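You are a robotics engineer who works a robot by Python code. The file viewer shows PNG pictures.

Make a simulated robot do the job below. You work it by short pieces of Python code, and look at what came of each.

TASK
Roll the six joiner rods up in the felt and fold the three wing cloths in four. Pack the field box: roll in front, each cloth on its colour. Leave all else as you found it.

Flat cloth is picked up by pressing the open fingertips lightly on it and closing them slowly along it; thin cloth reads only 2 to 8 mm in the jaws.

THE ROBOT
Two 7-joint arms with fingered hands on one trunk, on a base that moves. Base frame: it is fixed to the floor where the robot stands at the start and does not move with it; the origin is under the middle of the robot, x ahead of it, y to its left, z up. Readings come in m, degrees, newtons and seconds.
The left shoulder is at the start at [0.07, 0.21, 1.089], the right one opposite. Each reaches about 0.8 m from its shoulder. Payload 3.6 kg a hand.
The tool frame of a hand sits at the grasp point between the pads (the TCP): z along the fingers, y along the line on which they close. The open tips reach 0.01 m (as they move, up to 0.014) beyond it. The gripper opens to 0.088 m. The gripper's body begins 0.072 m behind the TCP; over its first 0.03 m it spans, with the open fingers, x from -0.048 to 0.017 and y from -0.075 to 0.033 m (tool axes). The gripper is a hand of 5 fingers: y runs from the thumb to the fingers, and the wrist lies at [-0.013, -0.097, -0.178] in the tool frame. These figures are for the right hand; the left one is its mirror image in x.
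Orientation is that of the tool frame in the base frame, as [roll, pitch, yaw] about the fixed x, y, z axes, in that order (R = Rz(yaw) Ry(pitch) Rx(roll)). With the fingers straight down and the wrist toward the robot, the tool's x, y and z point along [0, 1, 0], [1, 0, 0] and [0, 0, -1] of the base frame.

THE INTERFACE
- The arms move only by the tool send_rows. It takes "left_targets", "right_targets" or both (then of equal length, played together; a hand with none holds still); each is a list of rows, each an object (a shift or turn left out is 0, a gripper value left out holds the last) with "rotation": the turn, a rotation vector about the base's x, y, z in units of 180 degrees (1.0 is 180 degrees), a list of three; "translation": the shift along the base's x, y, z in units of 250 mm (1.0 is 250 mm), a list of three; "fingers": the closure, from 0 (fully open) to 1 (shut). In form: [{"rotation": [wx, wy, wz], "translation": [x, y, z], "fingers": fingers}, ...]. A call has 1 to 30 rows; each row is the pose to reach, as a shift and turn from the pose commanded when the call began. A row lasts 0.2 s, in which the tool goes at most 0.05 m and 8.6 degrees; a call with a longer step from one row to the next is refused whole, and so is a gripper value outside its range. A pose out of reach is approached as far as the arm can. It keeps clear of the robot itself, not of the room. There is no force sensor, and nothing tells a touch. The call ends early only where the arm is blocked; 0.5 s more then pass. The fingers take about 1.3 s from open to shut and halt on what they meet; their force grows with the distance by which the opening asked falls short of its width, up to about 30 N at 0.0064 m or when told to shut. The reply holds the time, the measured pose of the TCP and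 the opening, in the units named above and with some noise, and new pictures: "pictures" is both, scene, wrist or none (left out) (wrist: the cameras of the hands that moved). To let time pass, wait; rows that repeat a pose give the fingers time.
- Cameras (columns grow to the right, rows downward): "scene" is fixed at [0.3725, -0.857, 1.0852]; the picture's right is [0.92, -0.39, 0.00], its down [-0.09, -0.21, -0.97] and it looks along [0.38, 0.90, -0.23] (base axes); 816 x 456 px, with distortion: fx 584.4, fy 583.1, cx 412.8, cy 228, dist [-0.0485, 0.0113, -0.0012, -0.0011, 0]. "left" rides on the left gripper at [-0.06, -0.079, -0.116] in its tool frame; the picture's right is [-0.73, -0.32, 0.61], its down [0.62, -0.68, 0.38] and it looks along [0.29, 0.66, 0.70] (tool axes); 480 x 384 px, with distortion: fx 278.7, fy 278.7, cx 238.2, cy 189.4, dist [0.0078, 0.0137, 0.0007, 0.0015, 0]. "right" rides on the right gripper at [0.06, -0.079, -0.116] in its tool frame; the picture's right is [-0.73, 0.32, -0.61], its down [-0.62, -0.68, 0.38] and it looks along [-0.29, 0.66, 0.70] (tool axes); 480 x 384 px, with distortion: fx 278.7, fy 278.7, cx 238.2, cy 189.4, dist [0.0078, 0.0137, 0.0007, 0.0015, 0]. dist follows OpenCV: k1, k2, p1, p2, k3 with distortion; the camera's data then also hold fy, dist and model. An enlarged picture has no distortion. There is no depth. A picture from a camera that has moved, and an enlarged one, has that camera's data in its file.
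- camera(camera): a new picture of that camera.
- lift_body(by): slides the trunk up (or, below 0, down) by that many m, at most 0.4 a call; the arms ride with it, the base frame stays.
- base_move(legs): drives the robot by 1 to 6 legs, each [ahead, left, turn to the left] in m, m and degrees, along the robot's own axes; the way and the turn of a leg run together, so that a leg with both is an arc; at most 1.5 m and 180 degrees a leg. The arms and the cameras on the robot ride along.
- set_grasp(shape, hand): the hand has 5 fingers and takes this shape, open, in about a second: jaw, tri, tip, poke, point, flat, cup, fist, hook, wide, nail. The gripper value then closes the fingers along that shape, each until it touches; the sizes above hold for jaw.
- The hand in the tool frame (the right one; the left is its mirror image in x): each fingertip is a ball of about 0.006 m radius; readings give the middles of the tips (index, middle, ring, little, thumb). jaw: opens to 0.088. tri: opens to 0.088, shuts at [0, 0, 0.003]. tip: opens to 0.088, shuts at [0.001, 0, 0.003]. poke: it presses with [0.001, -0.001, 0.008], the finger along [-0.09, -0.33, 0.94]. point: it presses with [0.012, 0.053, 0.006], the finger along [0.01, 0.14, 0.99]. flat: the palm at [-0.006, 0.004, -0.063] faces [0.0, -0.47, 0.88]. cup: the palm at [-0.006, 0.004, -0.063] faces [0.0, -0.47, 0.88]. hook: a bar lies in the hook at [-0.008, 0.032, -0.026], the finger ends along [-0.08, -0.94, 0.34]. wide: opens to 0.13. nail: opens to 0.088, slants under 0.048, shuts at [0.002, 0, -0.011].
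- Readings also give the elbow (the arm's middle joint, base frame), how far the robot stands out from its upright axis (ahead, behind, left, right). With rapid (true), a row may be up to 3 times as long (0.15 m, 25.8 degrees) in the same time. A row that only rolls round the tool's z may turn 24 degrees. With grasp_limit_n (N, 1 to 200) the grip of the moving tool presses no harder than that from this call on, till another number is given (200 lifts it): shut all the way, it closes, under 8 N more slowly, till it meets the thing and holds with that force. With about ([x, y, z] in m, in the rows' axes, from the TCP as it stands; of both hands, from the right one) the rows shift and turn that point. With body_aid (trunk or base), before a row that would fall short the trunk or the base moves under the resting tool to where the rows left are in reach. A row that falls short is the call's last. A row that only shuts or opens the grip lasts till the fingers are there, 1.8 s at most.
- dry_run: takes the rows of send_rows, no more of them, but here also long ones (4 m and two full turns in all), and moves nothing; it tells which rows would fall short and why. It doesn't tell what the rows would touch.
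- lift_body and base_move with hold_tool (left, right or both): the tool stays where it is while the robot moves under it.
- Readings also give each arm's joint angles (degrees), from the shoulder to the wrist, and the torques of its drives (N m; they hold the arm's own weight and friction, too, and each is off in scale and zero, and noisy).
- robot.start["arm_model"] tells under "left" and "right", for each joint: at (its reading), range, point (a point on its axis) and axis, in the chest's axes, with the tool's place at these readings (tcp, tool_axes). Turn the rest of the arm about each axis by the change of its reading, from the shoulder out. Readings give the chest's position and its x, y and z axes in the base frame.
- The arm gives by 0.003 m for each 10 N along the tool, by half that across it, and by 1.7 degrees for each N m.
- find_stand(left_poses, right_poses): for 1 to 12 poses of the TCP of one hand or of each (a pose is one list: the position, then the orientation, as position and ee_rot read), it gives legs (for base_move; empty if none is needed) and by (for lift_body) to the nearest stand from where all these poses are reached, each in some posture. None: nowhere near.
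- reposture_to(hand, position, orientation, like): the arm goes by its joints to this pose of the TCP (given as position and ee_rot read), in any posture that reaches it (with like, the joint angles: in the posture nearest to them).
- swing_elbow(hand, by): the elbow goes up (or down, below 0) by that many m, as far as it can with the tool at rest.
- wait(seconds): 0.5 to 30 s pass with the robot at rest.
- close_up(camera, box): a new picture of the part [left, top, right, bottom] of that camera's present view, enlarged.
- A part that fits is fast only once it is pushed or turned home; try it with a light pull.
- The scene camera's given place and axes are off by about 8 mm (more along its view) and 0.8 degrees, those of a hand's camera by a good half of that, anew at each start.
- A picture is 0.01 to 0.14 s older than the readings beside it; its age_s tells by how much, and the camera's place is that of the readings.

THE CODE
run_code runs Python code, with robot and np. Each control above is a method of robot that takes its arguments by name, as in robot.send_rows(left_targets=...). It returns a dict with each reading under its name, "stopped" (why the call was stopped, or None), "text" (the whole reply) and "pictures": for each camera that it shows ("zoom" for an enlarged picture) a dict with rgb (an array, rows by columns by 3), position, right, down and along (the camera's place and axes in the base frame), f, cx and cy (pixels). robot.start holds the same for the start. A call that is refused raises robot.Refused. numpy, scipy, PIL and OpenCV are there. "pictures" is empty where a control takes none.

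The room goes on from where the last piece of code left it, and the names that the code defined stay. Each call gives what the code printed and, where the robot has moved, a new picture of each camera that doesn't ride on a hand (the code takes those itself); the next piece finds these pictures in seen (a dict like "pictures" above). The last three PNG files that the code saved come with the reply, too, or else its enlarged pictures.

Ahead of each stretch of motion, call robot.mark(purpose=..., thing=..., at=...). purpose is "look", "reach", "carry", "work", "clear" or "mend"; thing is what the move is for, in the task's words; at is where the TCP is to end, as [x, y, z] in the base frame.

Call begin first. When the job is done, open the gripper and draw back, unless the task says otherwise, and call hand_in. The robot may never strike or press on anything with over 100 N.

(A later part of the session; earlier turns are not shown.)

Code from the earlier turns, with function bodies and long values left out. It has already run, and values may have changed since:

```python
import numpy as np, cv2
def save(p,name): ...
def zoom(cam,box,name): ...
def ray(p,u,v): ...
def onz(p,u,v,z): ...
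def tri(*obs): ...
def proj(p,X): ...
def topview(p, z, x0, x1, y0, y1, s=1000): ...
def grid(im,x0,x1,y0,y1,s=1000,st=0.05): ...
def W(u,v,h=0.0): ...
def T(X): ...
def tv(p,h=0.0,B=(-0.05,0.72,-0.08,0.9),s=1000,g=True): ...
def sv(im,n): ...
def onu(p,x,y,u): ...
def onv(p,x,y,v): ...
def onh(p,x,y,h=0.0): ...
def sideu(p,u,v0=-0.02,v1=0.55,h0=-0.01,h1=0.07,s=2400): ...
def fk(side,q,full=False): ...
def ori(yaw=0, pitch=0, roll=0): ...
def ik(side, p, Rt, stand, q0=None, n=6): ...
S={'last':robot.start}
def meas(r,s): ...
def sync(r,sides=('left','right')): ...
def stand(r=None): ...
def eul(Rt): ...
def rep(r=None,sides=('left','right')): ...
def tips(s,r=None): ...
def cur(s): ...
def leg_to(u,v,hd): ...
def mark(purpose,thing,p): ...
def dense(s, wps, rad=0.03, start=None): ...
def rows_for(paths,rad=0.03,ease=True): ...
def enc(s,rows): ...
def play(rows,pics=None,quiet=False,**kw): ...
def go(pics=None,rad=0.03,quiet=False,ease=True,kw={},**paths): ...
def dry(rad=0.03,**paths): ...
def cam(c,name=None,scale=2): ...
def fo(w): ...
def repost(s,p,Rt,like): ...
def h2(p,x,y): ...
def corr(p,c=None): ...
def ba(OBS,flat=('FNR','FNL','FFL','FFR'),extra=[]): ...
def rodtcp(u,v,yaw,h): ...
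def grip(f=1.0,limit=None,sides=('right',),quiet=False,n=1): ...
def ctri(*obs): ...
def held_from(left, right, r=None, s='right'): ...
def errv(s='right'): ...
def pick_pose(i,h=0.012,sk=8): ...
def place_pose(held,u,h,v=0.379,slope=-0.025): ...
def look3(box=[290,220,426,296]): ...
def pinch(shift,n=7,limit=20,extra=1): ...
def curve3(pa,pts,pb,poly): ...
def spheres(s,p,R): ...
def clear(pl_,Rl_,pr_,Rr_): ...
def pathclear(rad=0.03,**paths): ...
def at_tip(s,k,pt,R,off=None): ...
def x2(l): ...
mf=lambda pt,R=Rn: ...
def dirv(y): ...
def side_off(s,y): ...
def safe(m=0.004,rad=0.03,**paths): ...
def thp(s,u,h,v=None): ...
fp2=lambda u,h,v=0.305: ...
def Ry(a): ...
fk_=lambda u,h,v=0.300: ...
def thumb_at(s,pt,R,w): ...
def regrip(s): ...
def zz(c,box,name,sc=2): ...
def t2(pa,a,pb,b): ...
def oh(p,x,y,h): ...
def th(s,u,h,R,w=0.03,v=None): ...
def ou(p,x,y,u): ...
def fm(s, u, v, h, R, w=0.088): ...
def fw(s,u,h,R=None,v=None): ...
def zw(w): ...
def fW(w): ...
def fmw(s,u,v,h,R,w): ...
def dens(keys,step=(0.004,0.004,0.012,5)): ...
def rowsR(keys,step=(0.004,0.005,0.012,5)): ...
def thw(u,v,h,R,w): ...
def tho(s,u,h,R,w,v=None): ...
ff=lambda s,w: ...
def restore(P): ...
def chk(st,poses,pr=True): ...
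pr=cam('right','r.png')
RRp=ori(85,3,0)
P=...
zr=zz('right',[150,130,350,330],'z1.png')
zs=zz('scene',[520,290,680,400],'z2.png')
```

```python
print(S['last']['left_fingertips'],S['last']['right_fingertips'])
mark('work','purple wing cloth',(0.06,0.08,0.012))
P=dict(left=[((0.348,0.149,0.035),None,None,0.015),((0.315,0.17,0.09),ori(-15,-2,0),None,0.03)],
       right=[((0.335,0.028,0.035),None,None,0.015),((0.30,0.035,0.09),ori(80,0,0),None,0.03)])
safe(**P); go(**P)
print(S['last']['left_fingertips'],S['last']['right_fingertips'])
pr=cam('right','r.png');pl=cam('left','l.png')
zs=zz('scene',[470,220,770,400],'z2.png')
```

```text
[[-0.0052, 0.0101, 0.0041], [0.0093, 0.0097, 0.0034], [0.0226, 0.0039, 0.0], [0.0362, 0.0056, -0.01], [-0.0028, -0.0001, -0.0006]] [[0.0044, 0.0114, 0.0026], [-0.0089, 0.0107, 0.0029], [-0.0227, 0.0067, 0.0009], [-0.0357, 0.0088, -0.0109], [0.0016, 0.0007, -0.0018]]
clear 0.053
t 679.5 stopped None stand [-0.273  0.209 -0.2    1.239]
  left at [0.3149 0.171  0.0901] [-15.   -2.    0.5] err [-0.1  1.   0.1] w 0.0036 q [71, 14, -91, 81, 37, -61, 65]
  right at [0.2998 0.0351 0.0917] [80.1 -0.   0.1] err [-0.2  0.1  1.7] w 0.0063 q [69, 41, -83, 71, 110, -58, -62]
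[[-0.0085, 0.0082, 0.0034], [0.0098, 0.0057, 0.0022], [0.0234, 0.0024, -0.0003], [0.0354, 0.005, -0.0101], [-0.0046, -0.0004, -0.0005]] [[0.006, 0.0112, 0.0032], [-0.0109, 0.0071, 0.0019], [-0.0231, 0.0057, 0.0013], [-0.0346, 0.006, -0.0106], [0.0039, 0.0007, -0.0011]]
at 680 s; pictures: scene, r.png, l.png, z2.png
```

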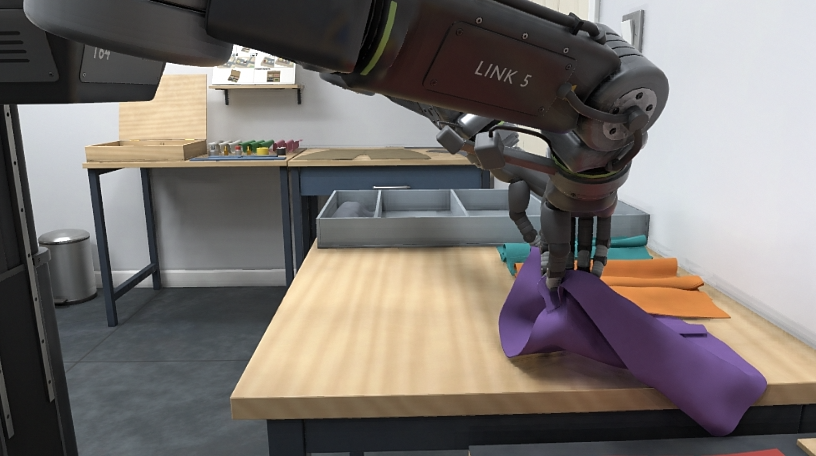

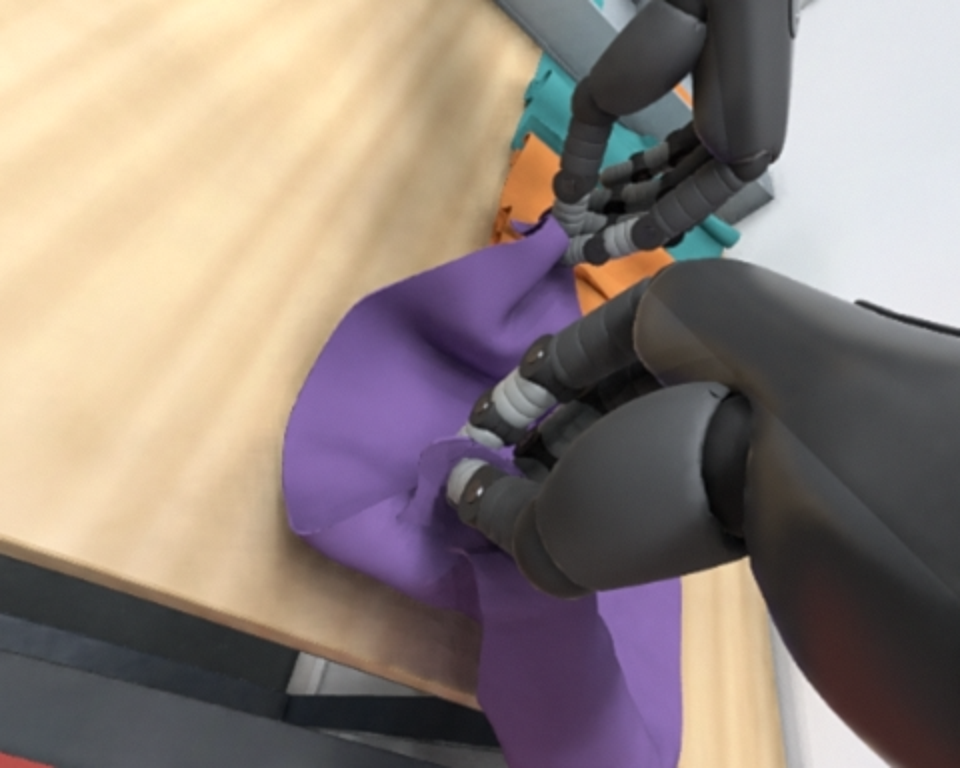

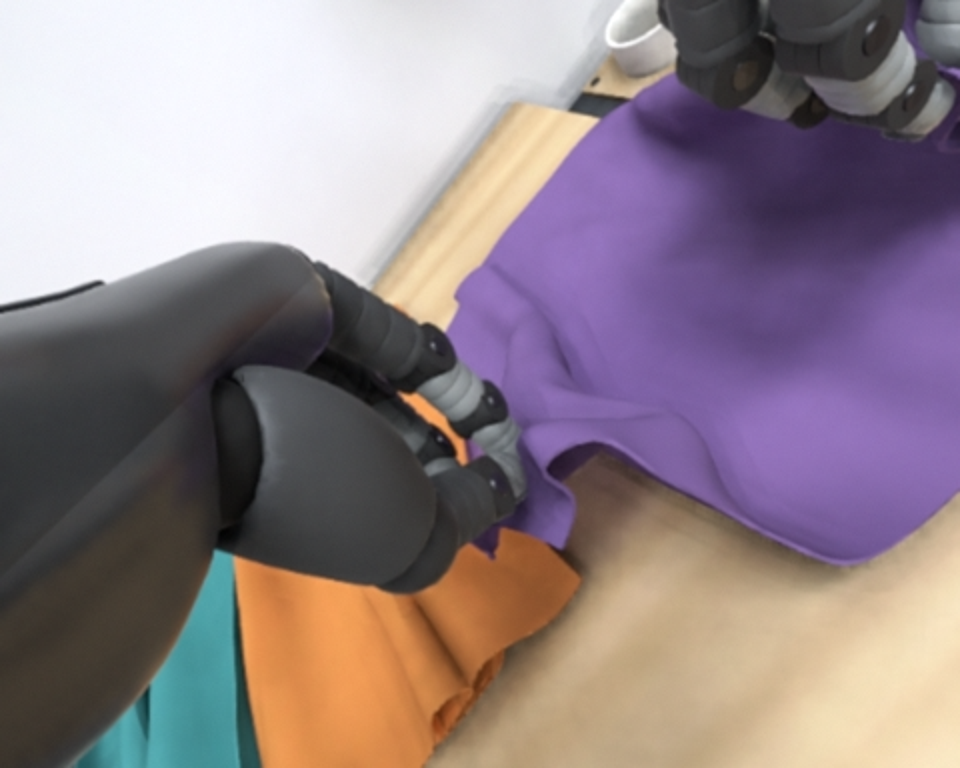

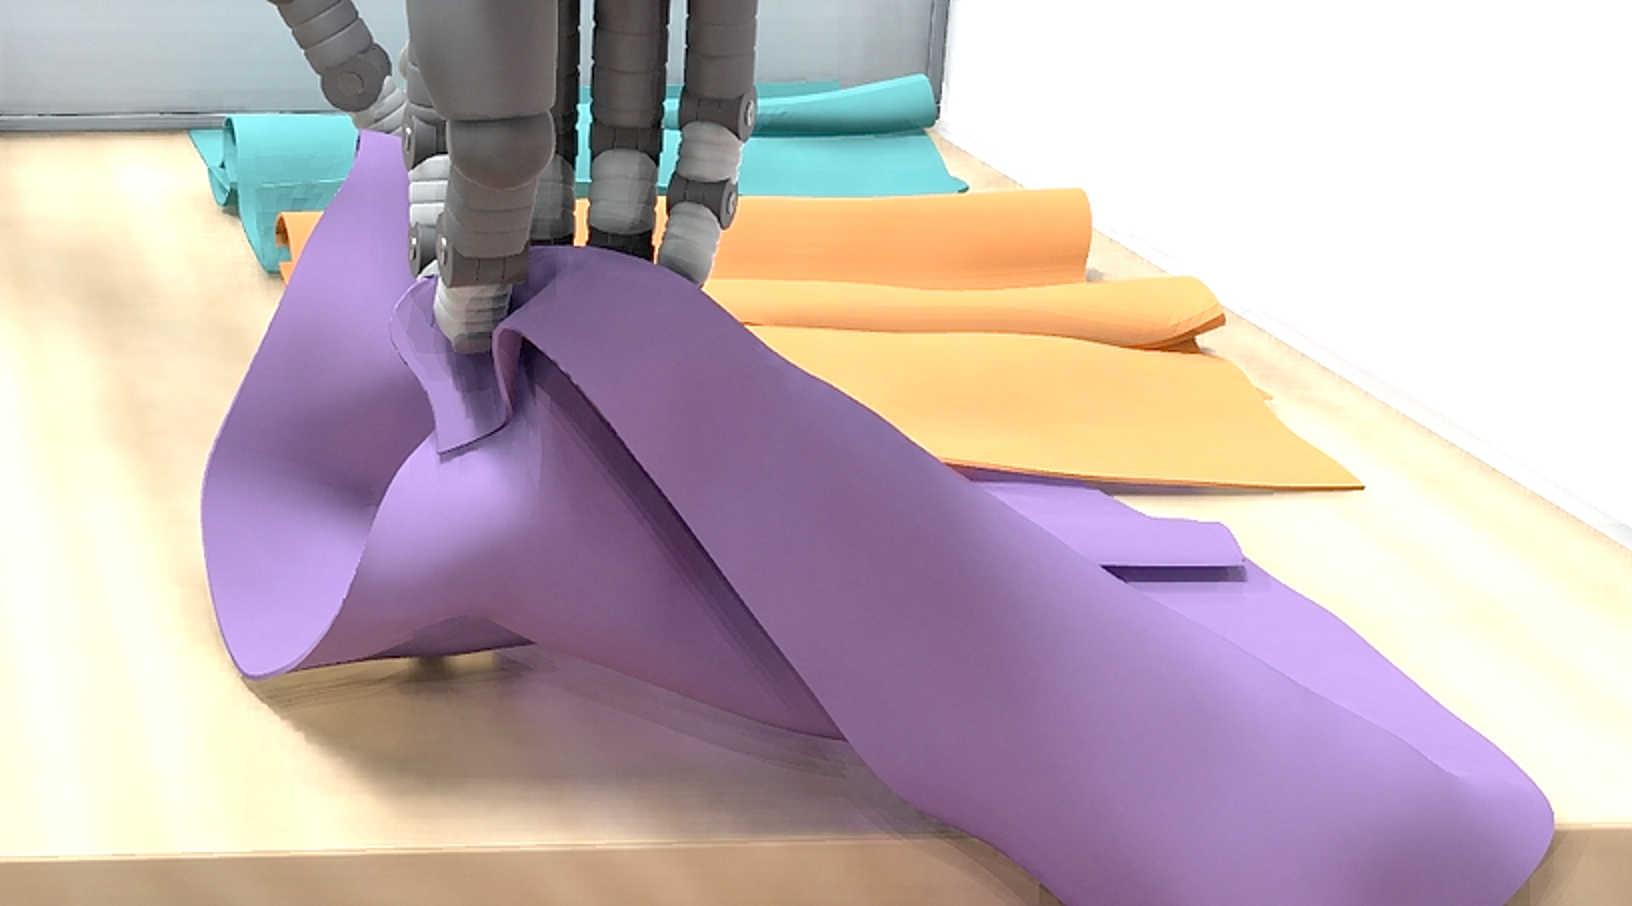

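```python
P=dict(left=[((0.24,0.215,0.20),ori(-25,-2,0),None,0.035),((0.23,0.375,0.245),ori(-35,-2,0),None,0.03)],
       right=[((0.24,0.06,0.20),ori(75,0,0),None,0.035),((0.23,0.10,0.245),ori(70,0,0),None,0.03)])
safe(**P); go(**P,rad=0.05)
print(S['last']['left_fingertips'],S['last']['right_fingertips'])
pr=cam('right','r.png');pl=cam('left','l.png'); ps=cam('scene','s.png')
```

```text
clear 0.072
t 683.1 stopped None stand [-0.273  0.209 -0.2    1.242]
  left at [0.2287 0.3771 0.2453] [-35.2  -1.9   0.2] err [-1.3  2.1  0.3] w 0.0032 q [83, 62, -82, 119, 72, -58, 26]
  right at [0.2301 0.1011 0.247 ] [70.2  0.   0. ] err [0.1 1.1 2. ] w 0.0058 q [86, 49, -84, 105, 98, -58, -17]
[[-0.0031, 0.0096, 0.0046], [0.0101, 0.0051, 0.002], [0.0234, 0.0024, -0.0003], [0.0354, 0.005, -0.0101], [-0.002, 0.001, -0.0014]] [[0.0073, 0.0117, 0.0037], [-0.0109, 0.0071, 0.0019], [-0.0225, 0.0036, 0.001], [-0.0346, 0.006, -0.0106], [0.0039, 0.0007, -0.0011]]
at 685 s; pictures: scene, r.png, l.png, s.png
```

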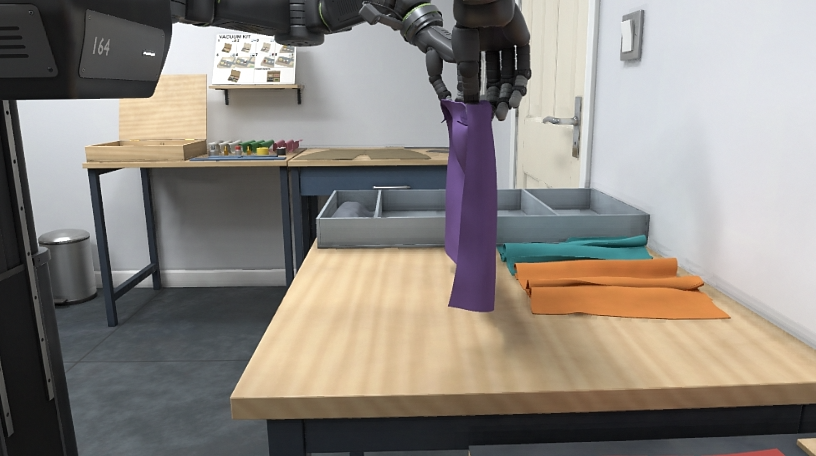

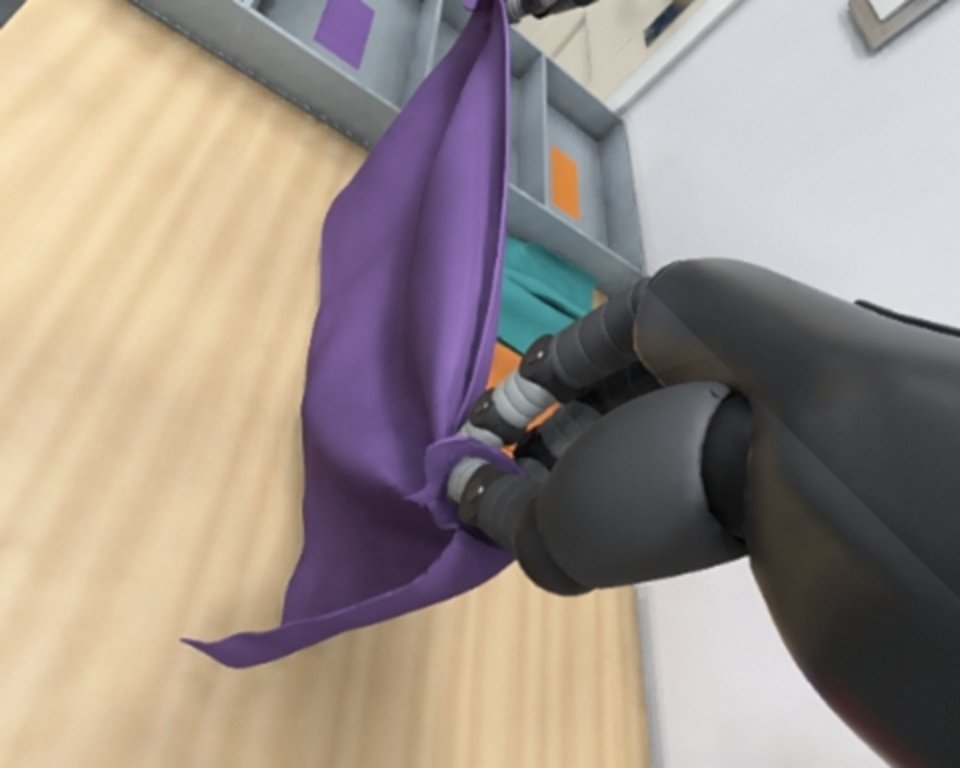

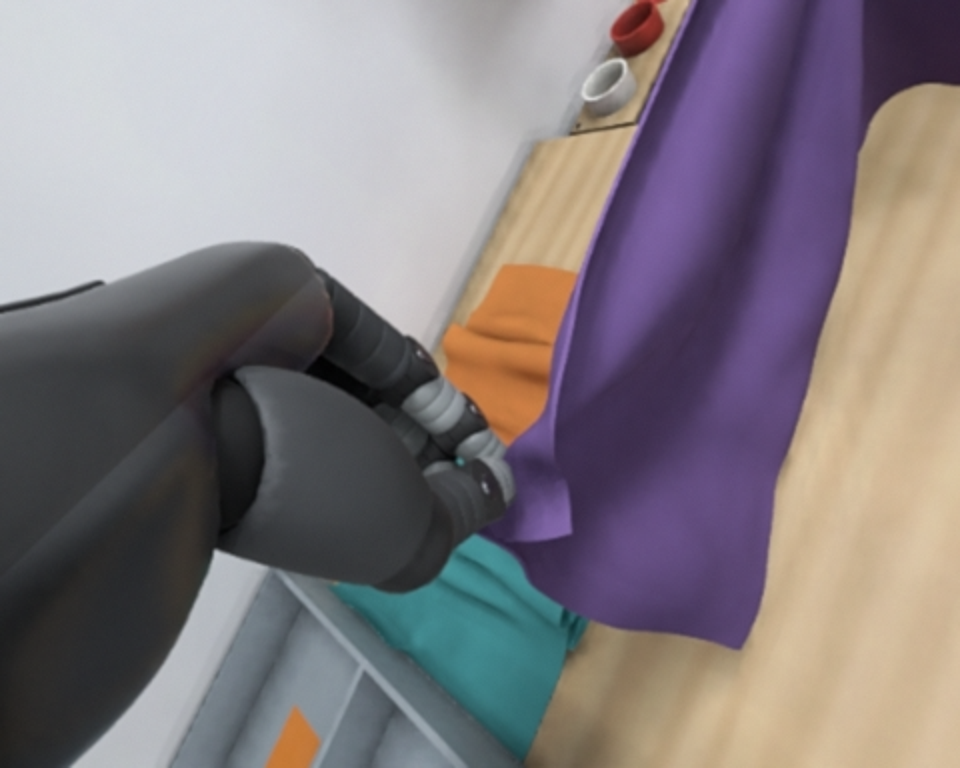

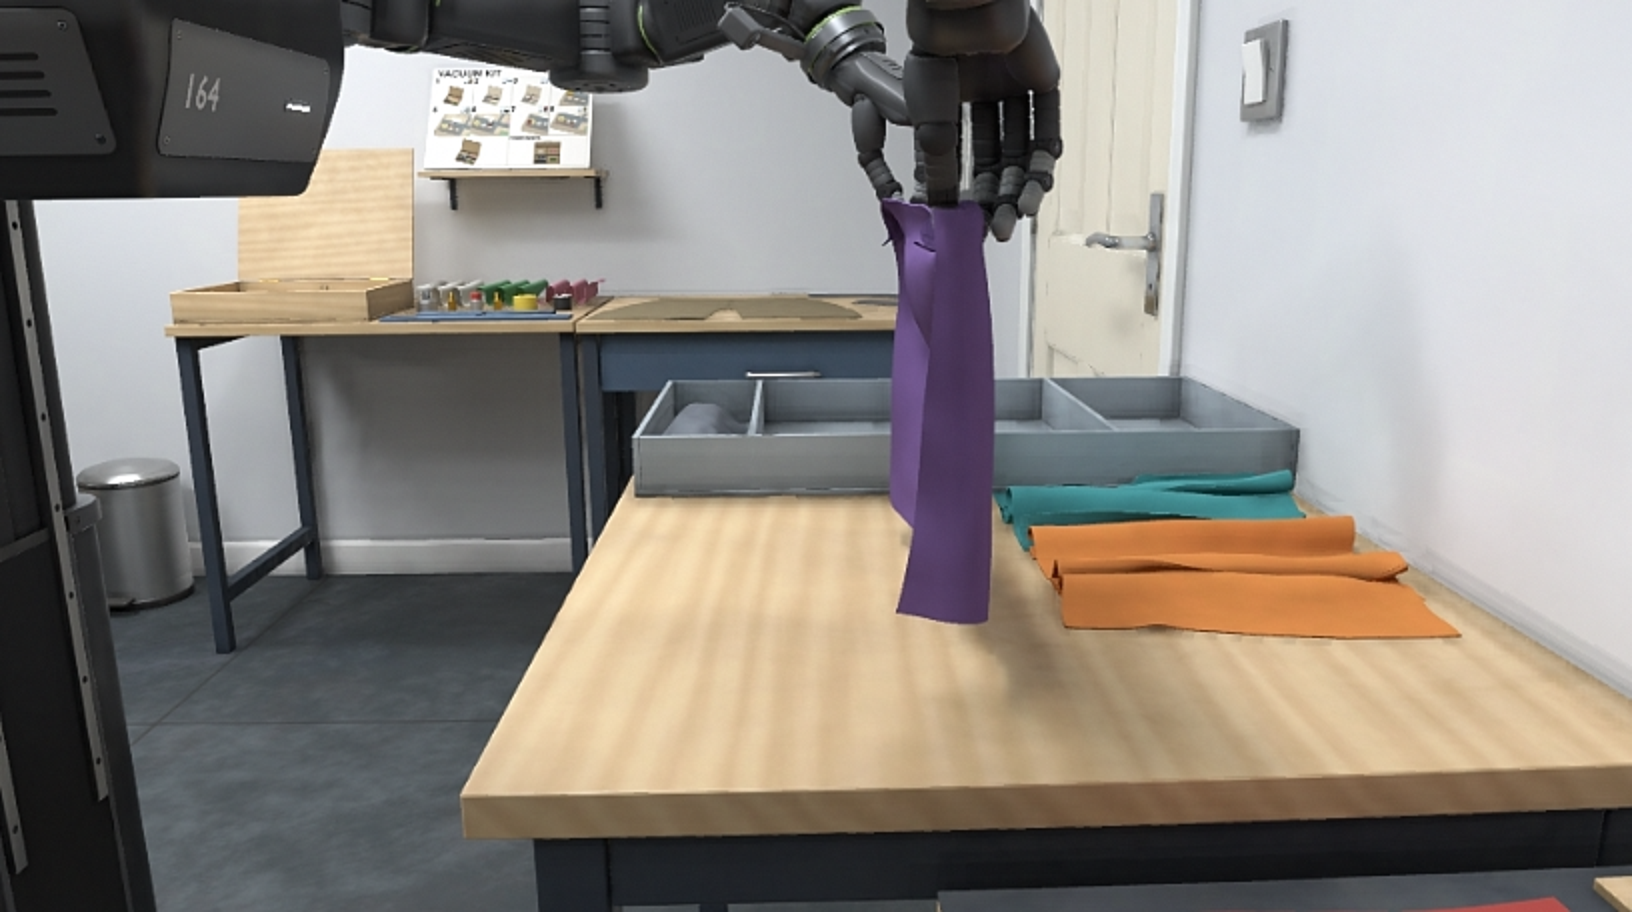

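```python
print('RB',t2(pr,(180,640),ps,(897,612)),'LB',t2(pl,(742,648),ps,(892,505)),t2(pl,(742,648),pr,(326,215)))
for q in [(230,665),(282,625),(303,560),(302,420),(320,300)]: print(q,oh(pr,*q,0.025))
dv=np.array([0,0.276,0])
K=[(0.28,0.065,0.245),(0.272,0.082,0.215),(0.235,0.125,0.18),(0.095,0.125,0.05),(0.056,0.125,0.024),(0.062,0.125,0.0095)]
YR=[72,74,76,80,82,82]; YL=[-30,-28,-26,-22,-20,-20]; sp=[0.03,0.025,0.025,0.03,0.025,0.012]
P=dict(right=[(np.array(k),ori(y,0,0),None,s) for k,y,s in zip(K,YR,sp)],left=[(np.array(k)+dv,ori(y,0,0),None,s) for k,y,s in zip(K,YL,sp)])
r=dry(0.02,**P)
chk(stand(),[('left',np.array(K[-2])+dv,ori(-20,0,0)),('right',K[-2],ori(82,0,0))])
```

```text
RB (array([0.2015, 0.0741, 0.0589]), np.float64(0.0005)) LB (array([0.2239, 0.3945, 0.0264]), np.float64(0.0006)) (array([0.223 , 0.3946, 0.022 ]), np.float64(0.0048))
(230, 665) [0.2351 0.0679 0.025 ]
(282, 625) [0.2574 0.0895 0.025 ]
(303, 560) [0.2613 0.1256 0.025 ]
(302, 420) [0.2407 0.212  0.025 ]
(320, 300) [0.2323 0.3092 0.025 ]
17 rows: every row is in reach
left fingertips at the last pose, as now bent (base frame): [[0.616, -0.019, 0.827], [0.62, -0.005, 0.829], [0.627, 0.006, 0.831], [0.637, 0.014, 0.841], [0.61, -0.012, 0.832]]
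right fingertips at the last pose, as now bent (base frame): [[0.508, -0.252, 0.828], [0.521, -0.264, 0.83], [0.53, -0.274, 0.831], [0.542, -0.278, 0.843], [0.505, -0.263, 0.833]]
   left [0.056 0.401 0.024] [18, 69, -67, 135, 7, -54, 63] 0.0 0.0 margin 9.0
   right [0.056 0.125 0.024] [43, 53, -82, 122, 61, -43, -18] 0.0 0.0 margin 22.0
at 685 s; pictures: scene
```

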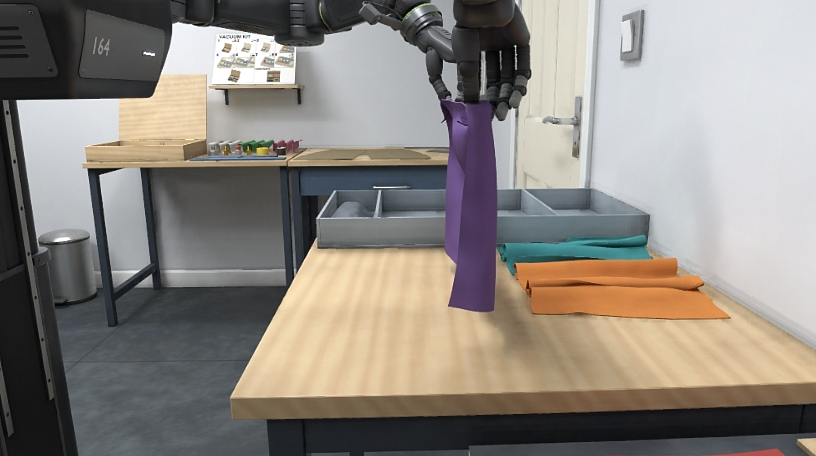

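```python
KR=[(0.275,0.062,0.215),(0.268,0.078,0.188),(0.235,0.125,0.15),(0.19,0.128,0.115)]
KL=[(0.275,0.336,0.243),(0.268,0.352,0.218),(0.235,0.399,0.18),(0.19,0.403,0.138)]
P=dict(right=[(k,ori(y,0,0),None,s) for k,y,s in zip(KR,[72,74,76,78],[0.03,0.022,0.022,0.025])],left=[(k,ori(y,0,0),None,s) for k,y,s in zip(KL,[-30,-28,-26,-24],[0.03,0.022,0.022,0.025])])
go(rad=0.02,**P)
pr=cam('right','r.png');pl=cam('left','l.png'); zs=zz('scene',[330,180,630,380],'z2.png')
```

```text
t 687.3 stopped None stand [-0.273  0.209 -0.2    1.243]
  right at [0.1903 0.1302 0.1163] [77.8  0.1  0.2] err [0.3 2.2 1.3] w 0.0058 q [72, 46, -91, 106, 88, -46, -23]
  left at [0.1891 0.4041 0.1369] [-23.9  -0.   -0.1] err [-0.9  1.1 -1.1] w 0.0032 q [68, 67, -86, 125, 47, -53, 46]
at 687 s; pictures: scene, r.png, l.png, z2.png
```

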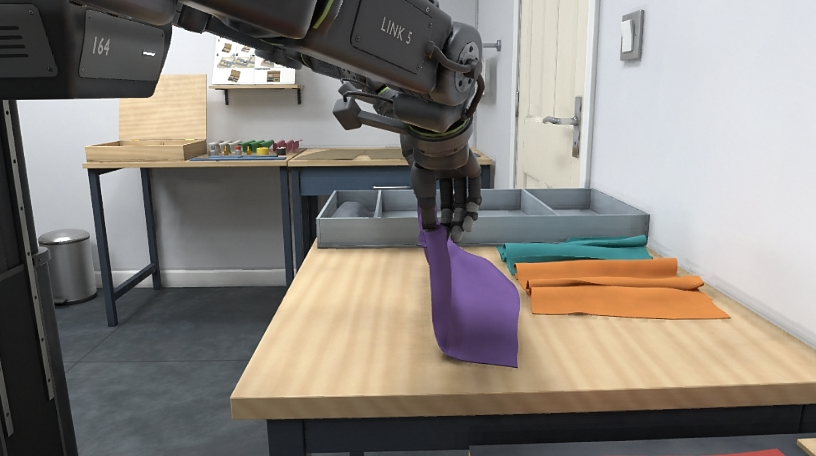

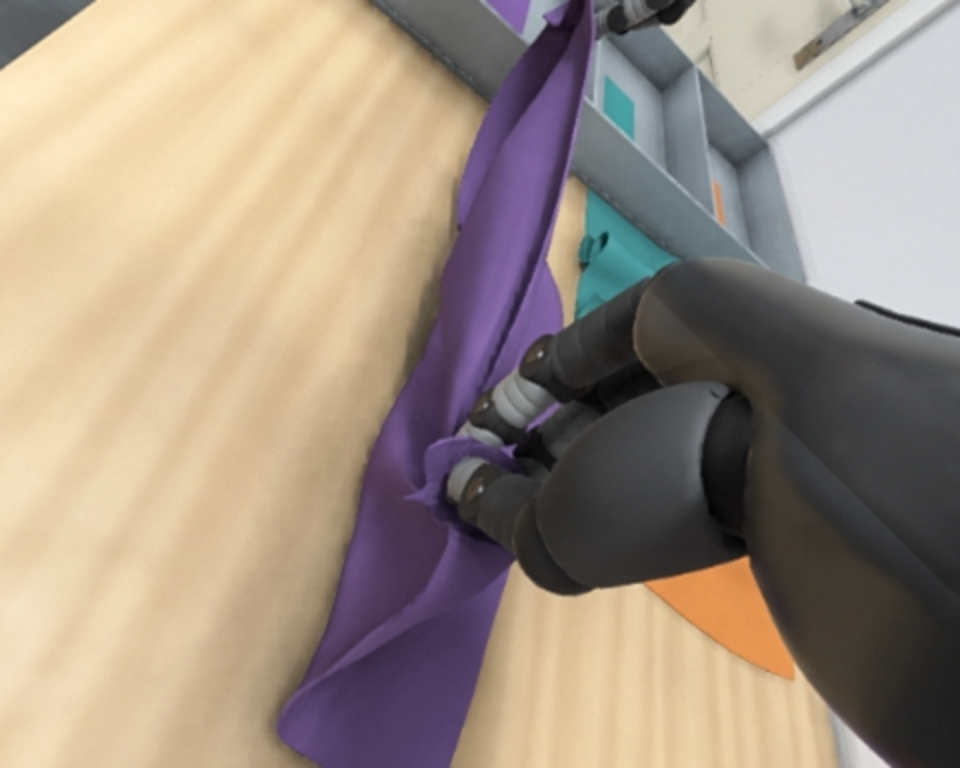

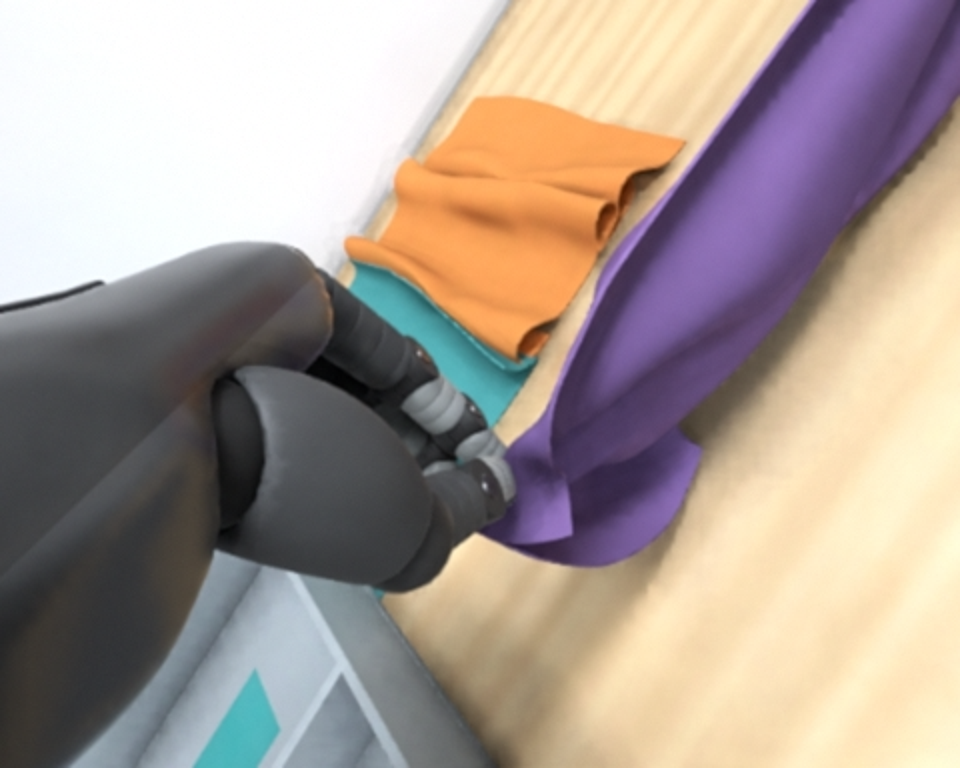

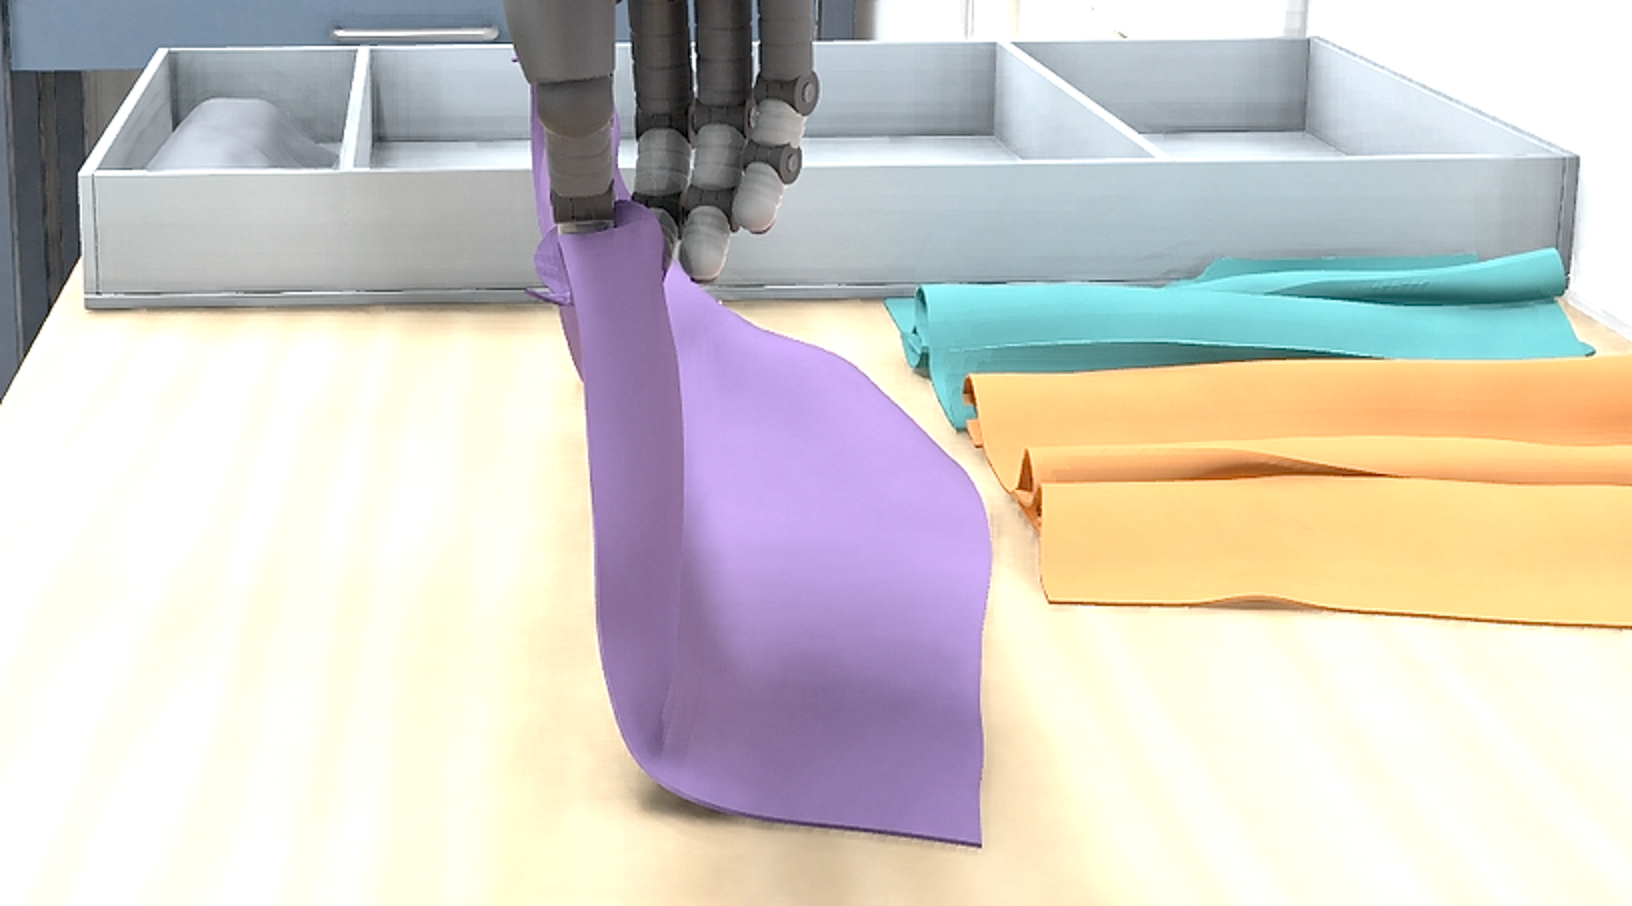

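```python
print(oh(pl,700,447,0.002),oh(zs,980,845,0.001),oh(zs,988,550,0.001),oh(zs,840,358,0.001))
KR=[(0.12,0.118,0.075),(0.056,0.114,0.028),(0.058,0.114,0.0105)]
KL=[(0.12,0.394,0.10),(0.058,0.391,0.035),(0.066,0.391,0.0105)]
P=dict(right=[(k,ori(y,0,0),None,s) for k,y,s in zip(KR,[80,84,85],[0.028,0.025,0.012])],left=[(k,ori(y,-2,0),None,s) for k,y,s in zip(KL,[-22,-20,-20],[0.028,0.025,0.012])])
go(rad=0.015,**P)
pr=cam('right','r.png');pl=cam('left','l.png'); zs=zz('scene',[260,210,560,400],'z2.png')
```

```text
[0.2105 0.3521 0.002 ] [0.2684 0.0524 0.001 ] [0.3074 0.2376 0.001 ] [0.2937 0.4391 0.001 ]
t 690.6 stopped None stand [-0.273  0.209 -0.2    1.242]
  right at [0.0586 0.1135 0.0109] [84.8  0.1 -0.2] err [ 0.6 -0.5  0.4] w 0.0042 q [58, 54, -100, 119, 64, -34, -18]
  left at [0.0647 0.3922 0.0101] [-20.1  -1.8   0.1] err [-1.3  1.2 -0.4] w 0.0032 q [41, 67, -95, 132, -1, -52, 76]
at 691 s; pictures: scene, r.png, l.png, z2.png
```

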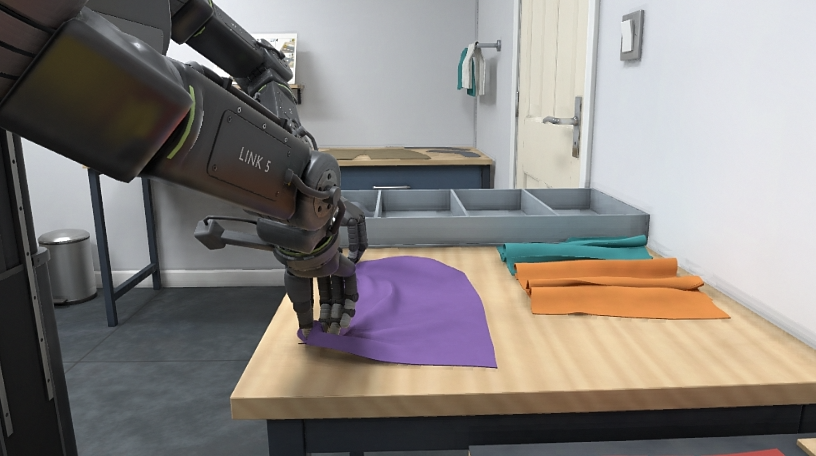

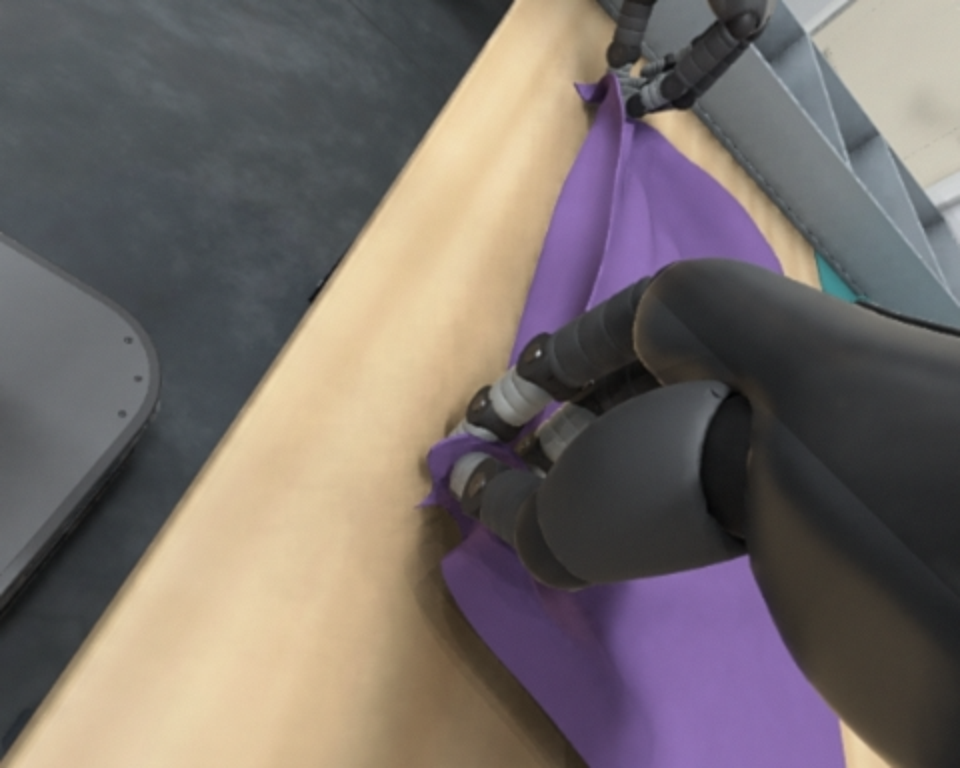

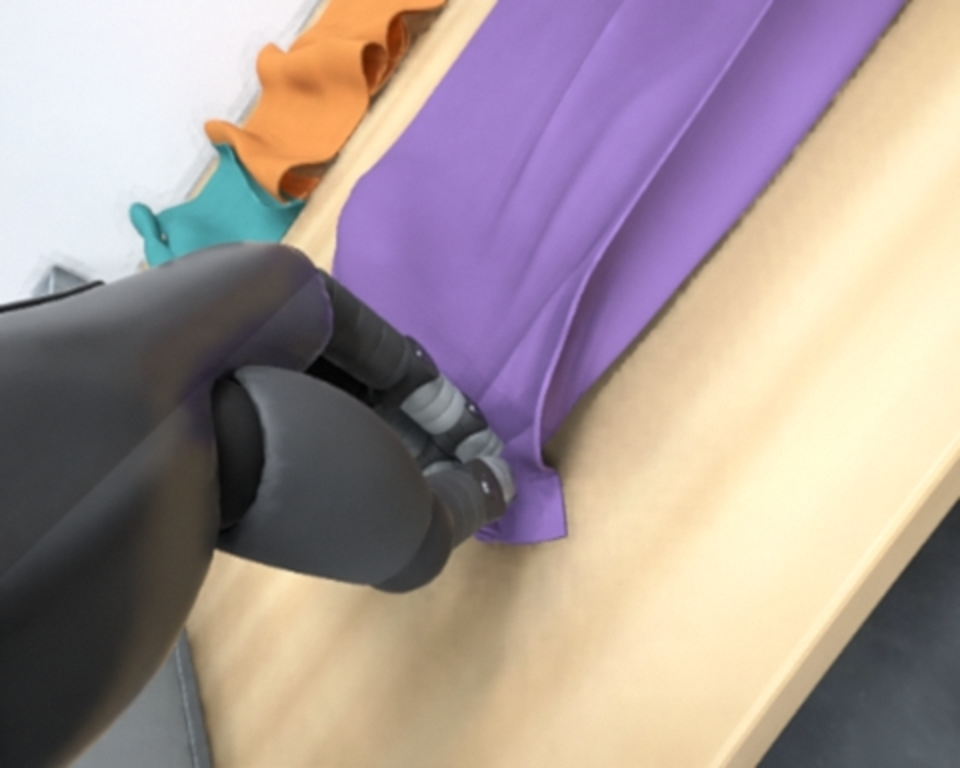

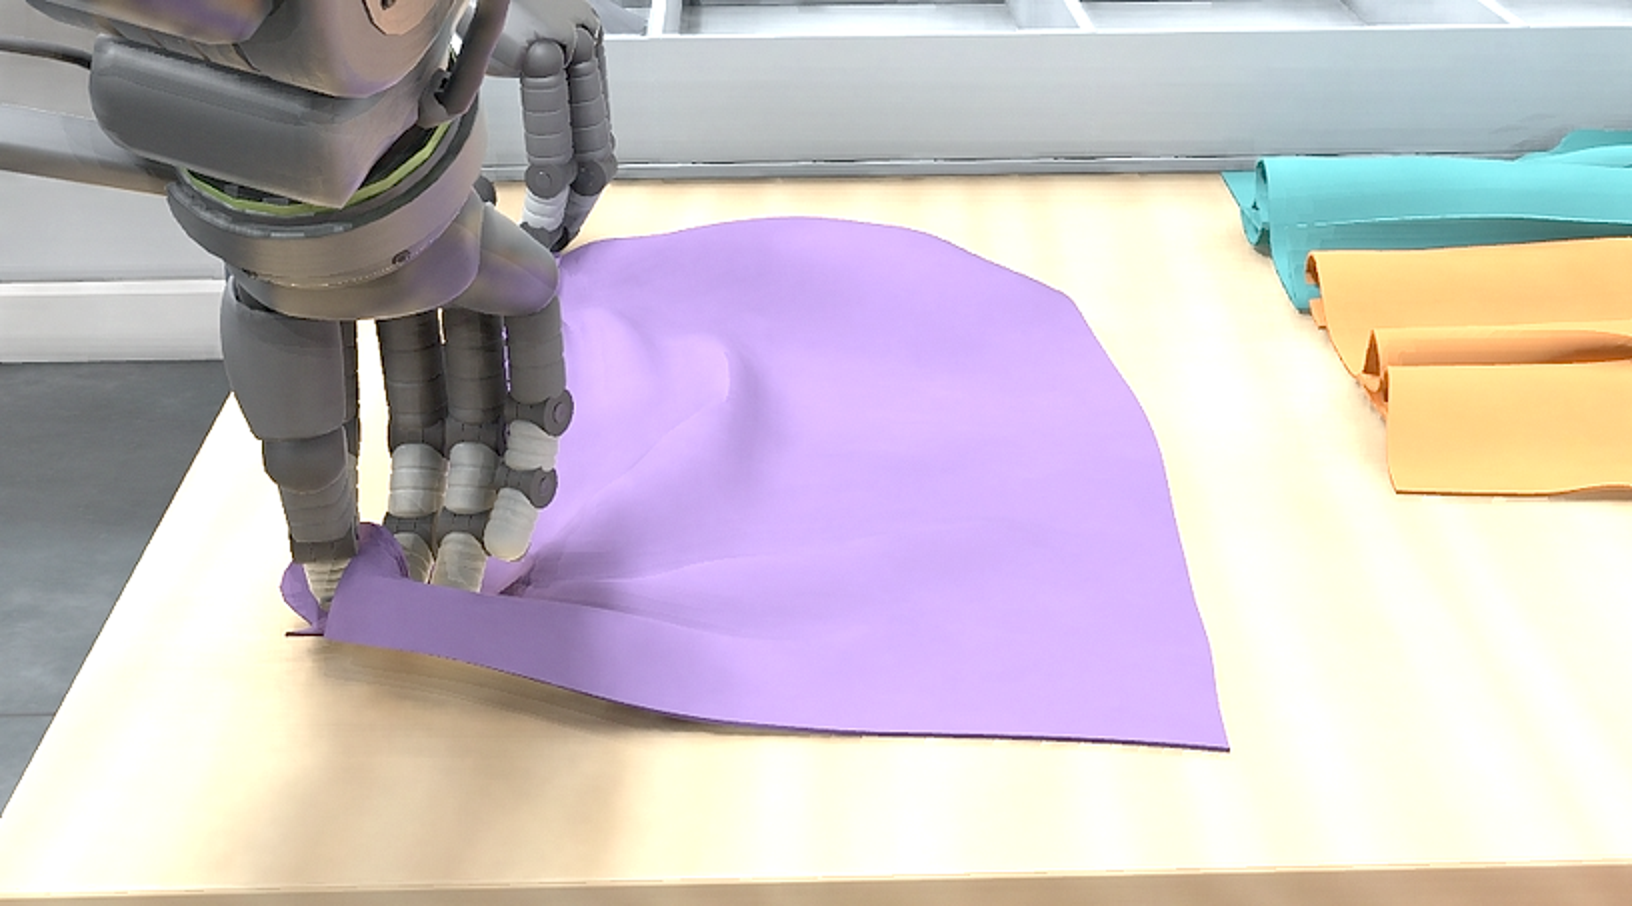

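```python
mark('clear','purple wing cloth',(0.06,0.10,0.06))
pL,RL=cur('left'); pR,RR=cur('right')
dL=-dirv(-20)*0.02; dR=-dirv(85)*0.024
rows={'left':[],'right':[]}
n=6
for i in range(n+1):
    t=i/n
    rows['left'].append((np.r_[(pL+dL*t)[:2],0.0088],RL,1+(fo(0.04)-1)*t))
    rows['right'].append((np.r_[(pR+dR*t)[:2],0.0092],RR,1+(fo(0.048)-1)*t))
rows['left'].append(rows['left'][-1]); rows['right'].append(rows['right'][-1])
for hh in (0.02,0.04,0.06):
    rows['left'].append((np.r_[(pL+dL)[:2],hh],RL,fo(0.04))); rows['right'].append((np.r_[(pR+dR)[:2],hh],RR,fo(0.048)))
play(rows)
pr=cam('right','r.png');pl=cam('left','l.png'); zs=zz('scene',[260,210,560,400],'z2.png')
```

```text
t 694.0 stopped None stand [-0.273  0.209 -0.2    1.242]
  left at [0.0455 0.3986 0.06  ] [-20.1  -1.8   0.1] err [-1.7  0.8  0. ] w 0.04 q [44, 74, -95, 143, 3, -56, 74]
  right at [0.0572 0.0899 0.0603] [84.8  0.1 -0.2] err [ 1.3 -0.2  0.3] w 0.0485 q [63, 61, -99, 127, 72, -37, -22]
at 694 s; pictures: scene, r.png, l.png, z2.png
```

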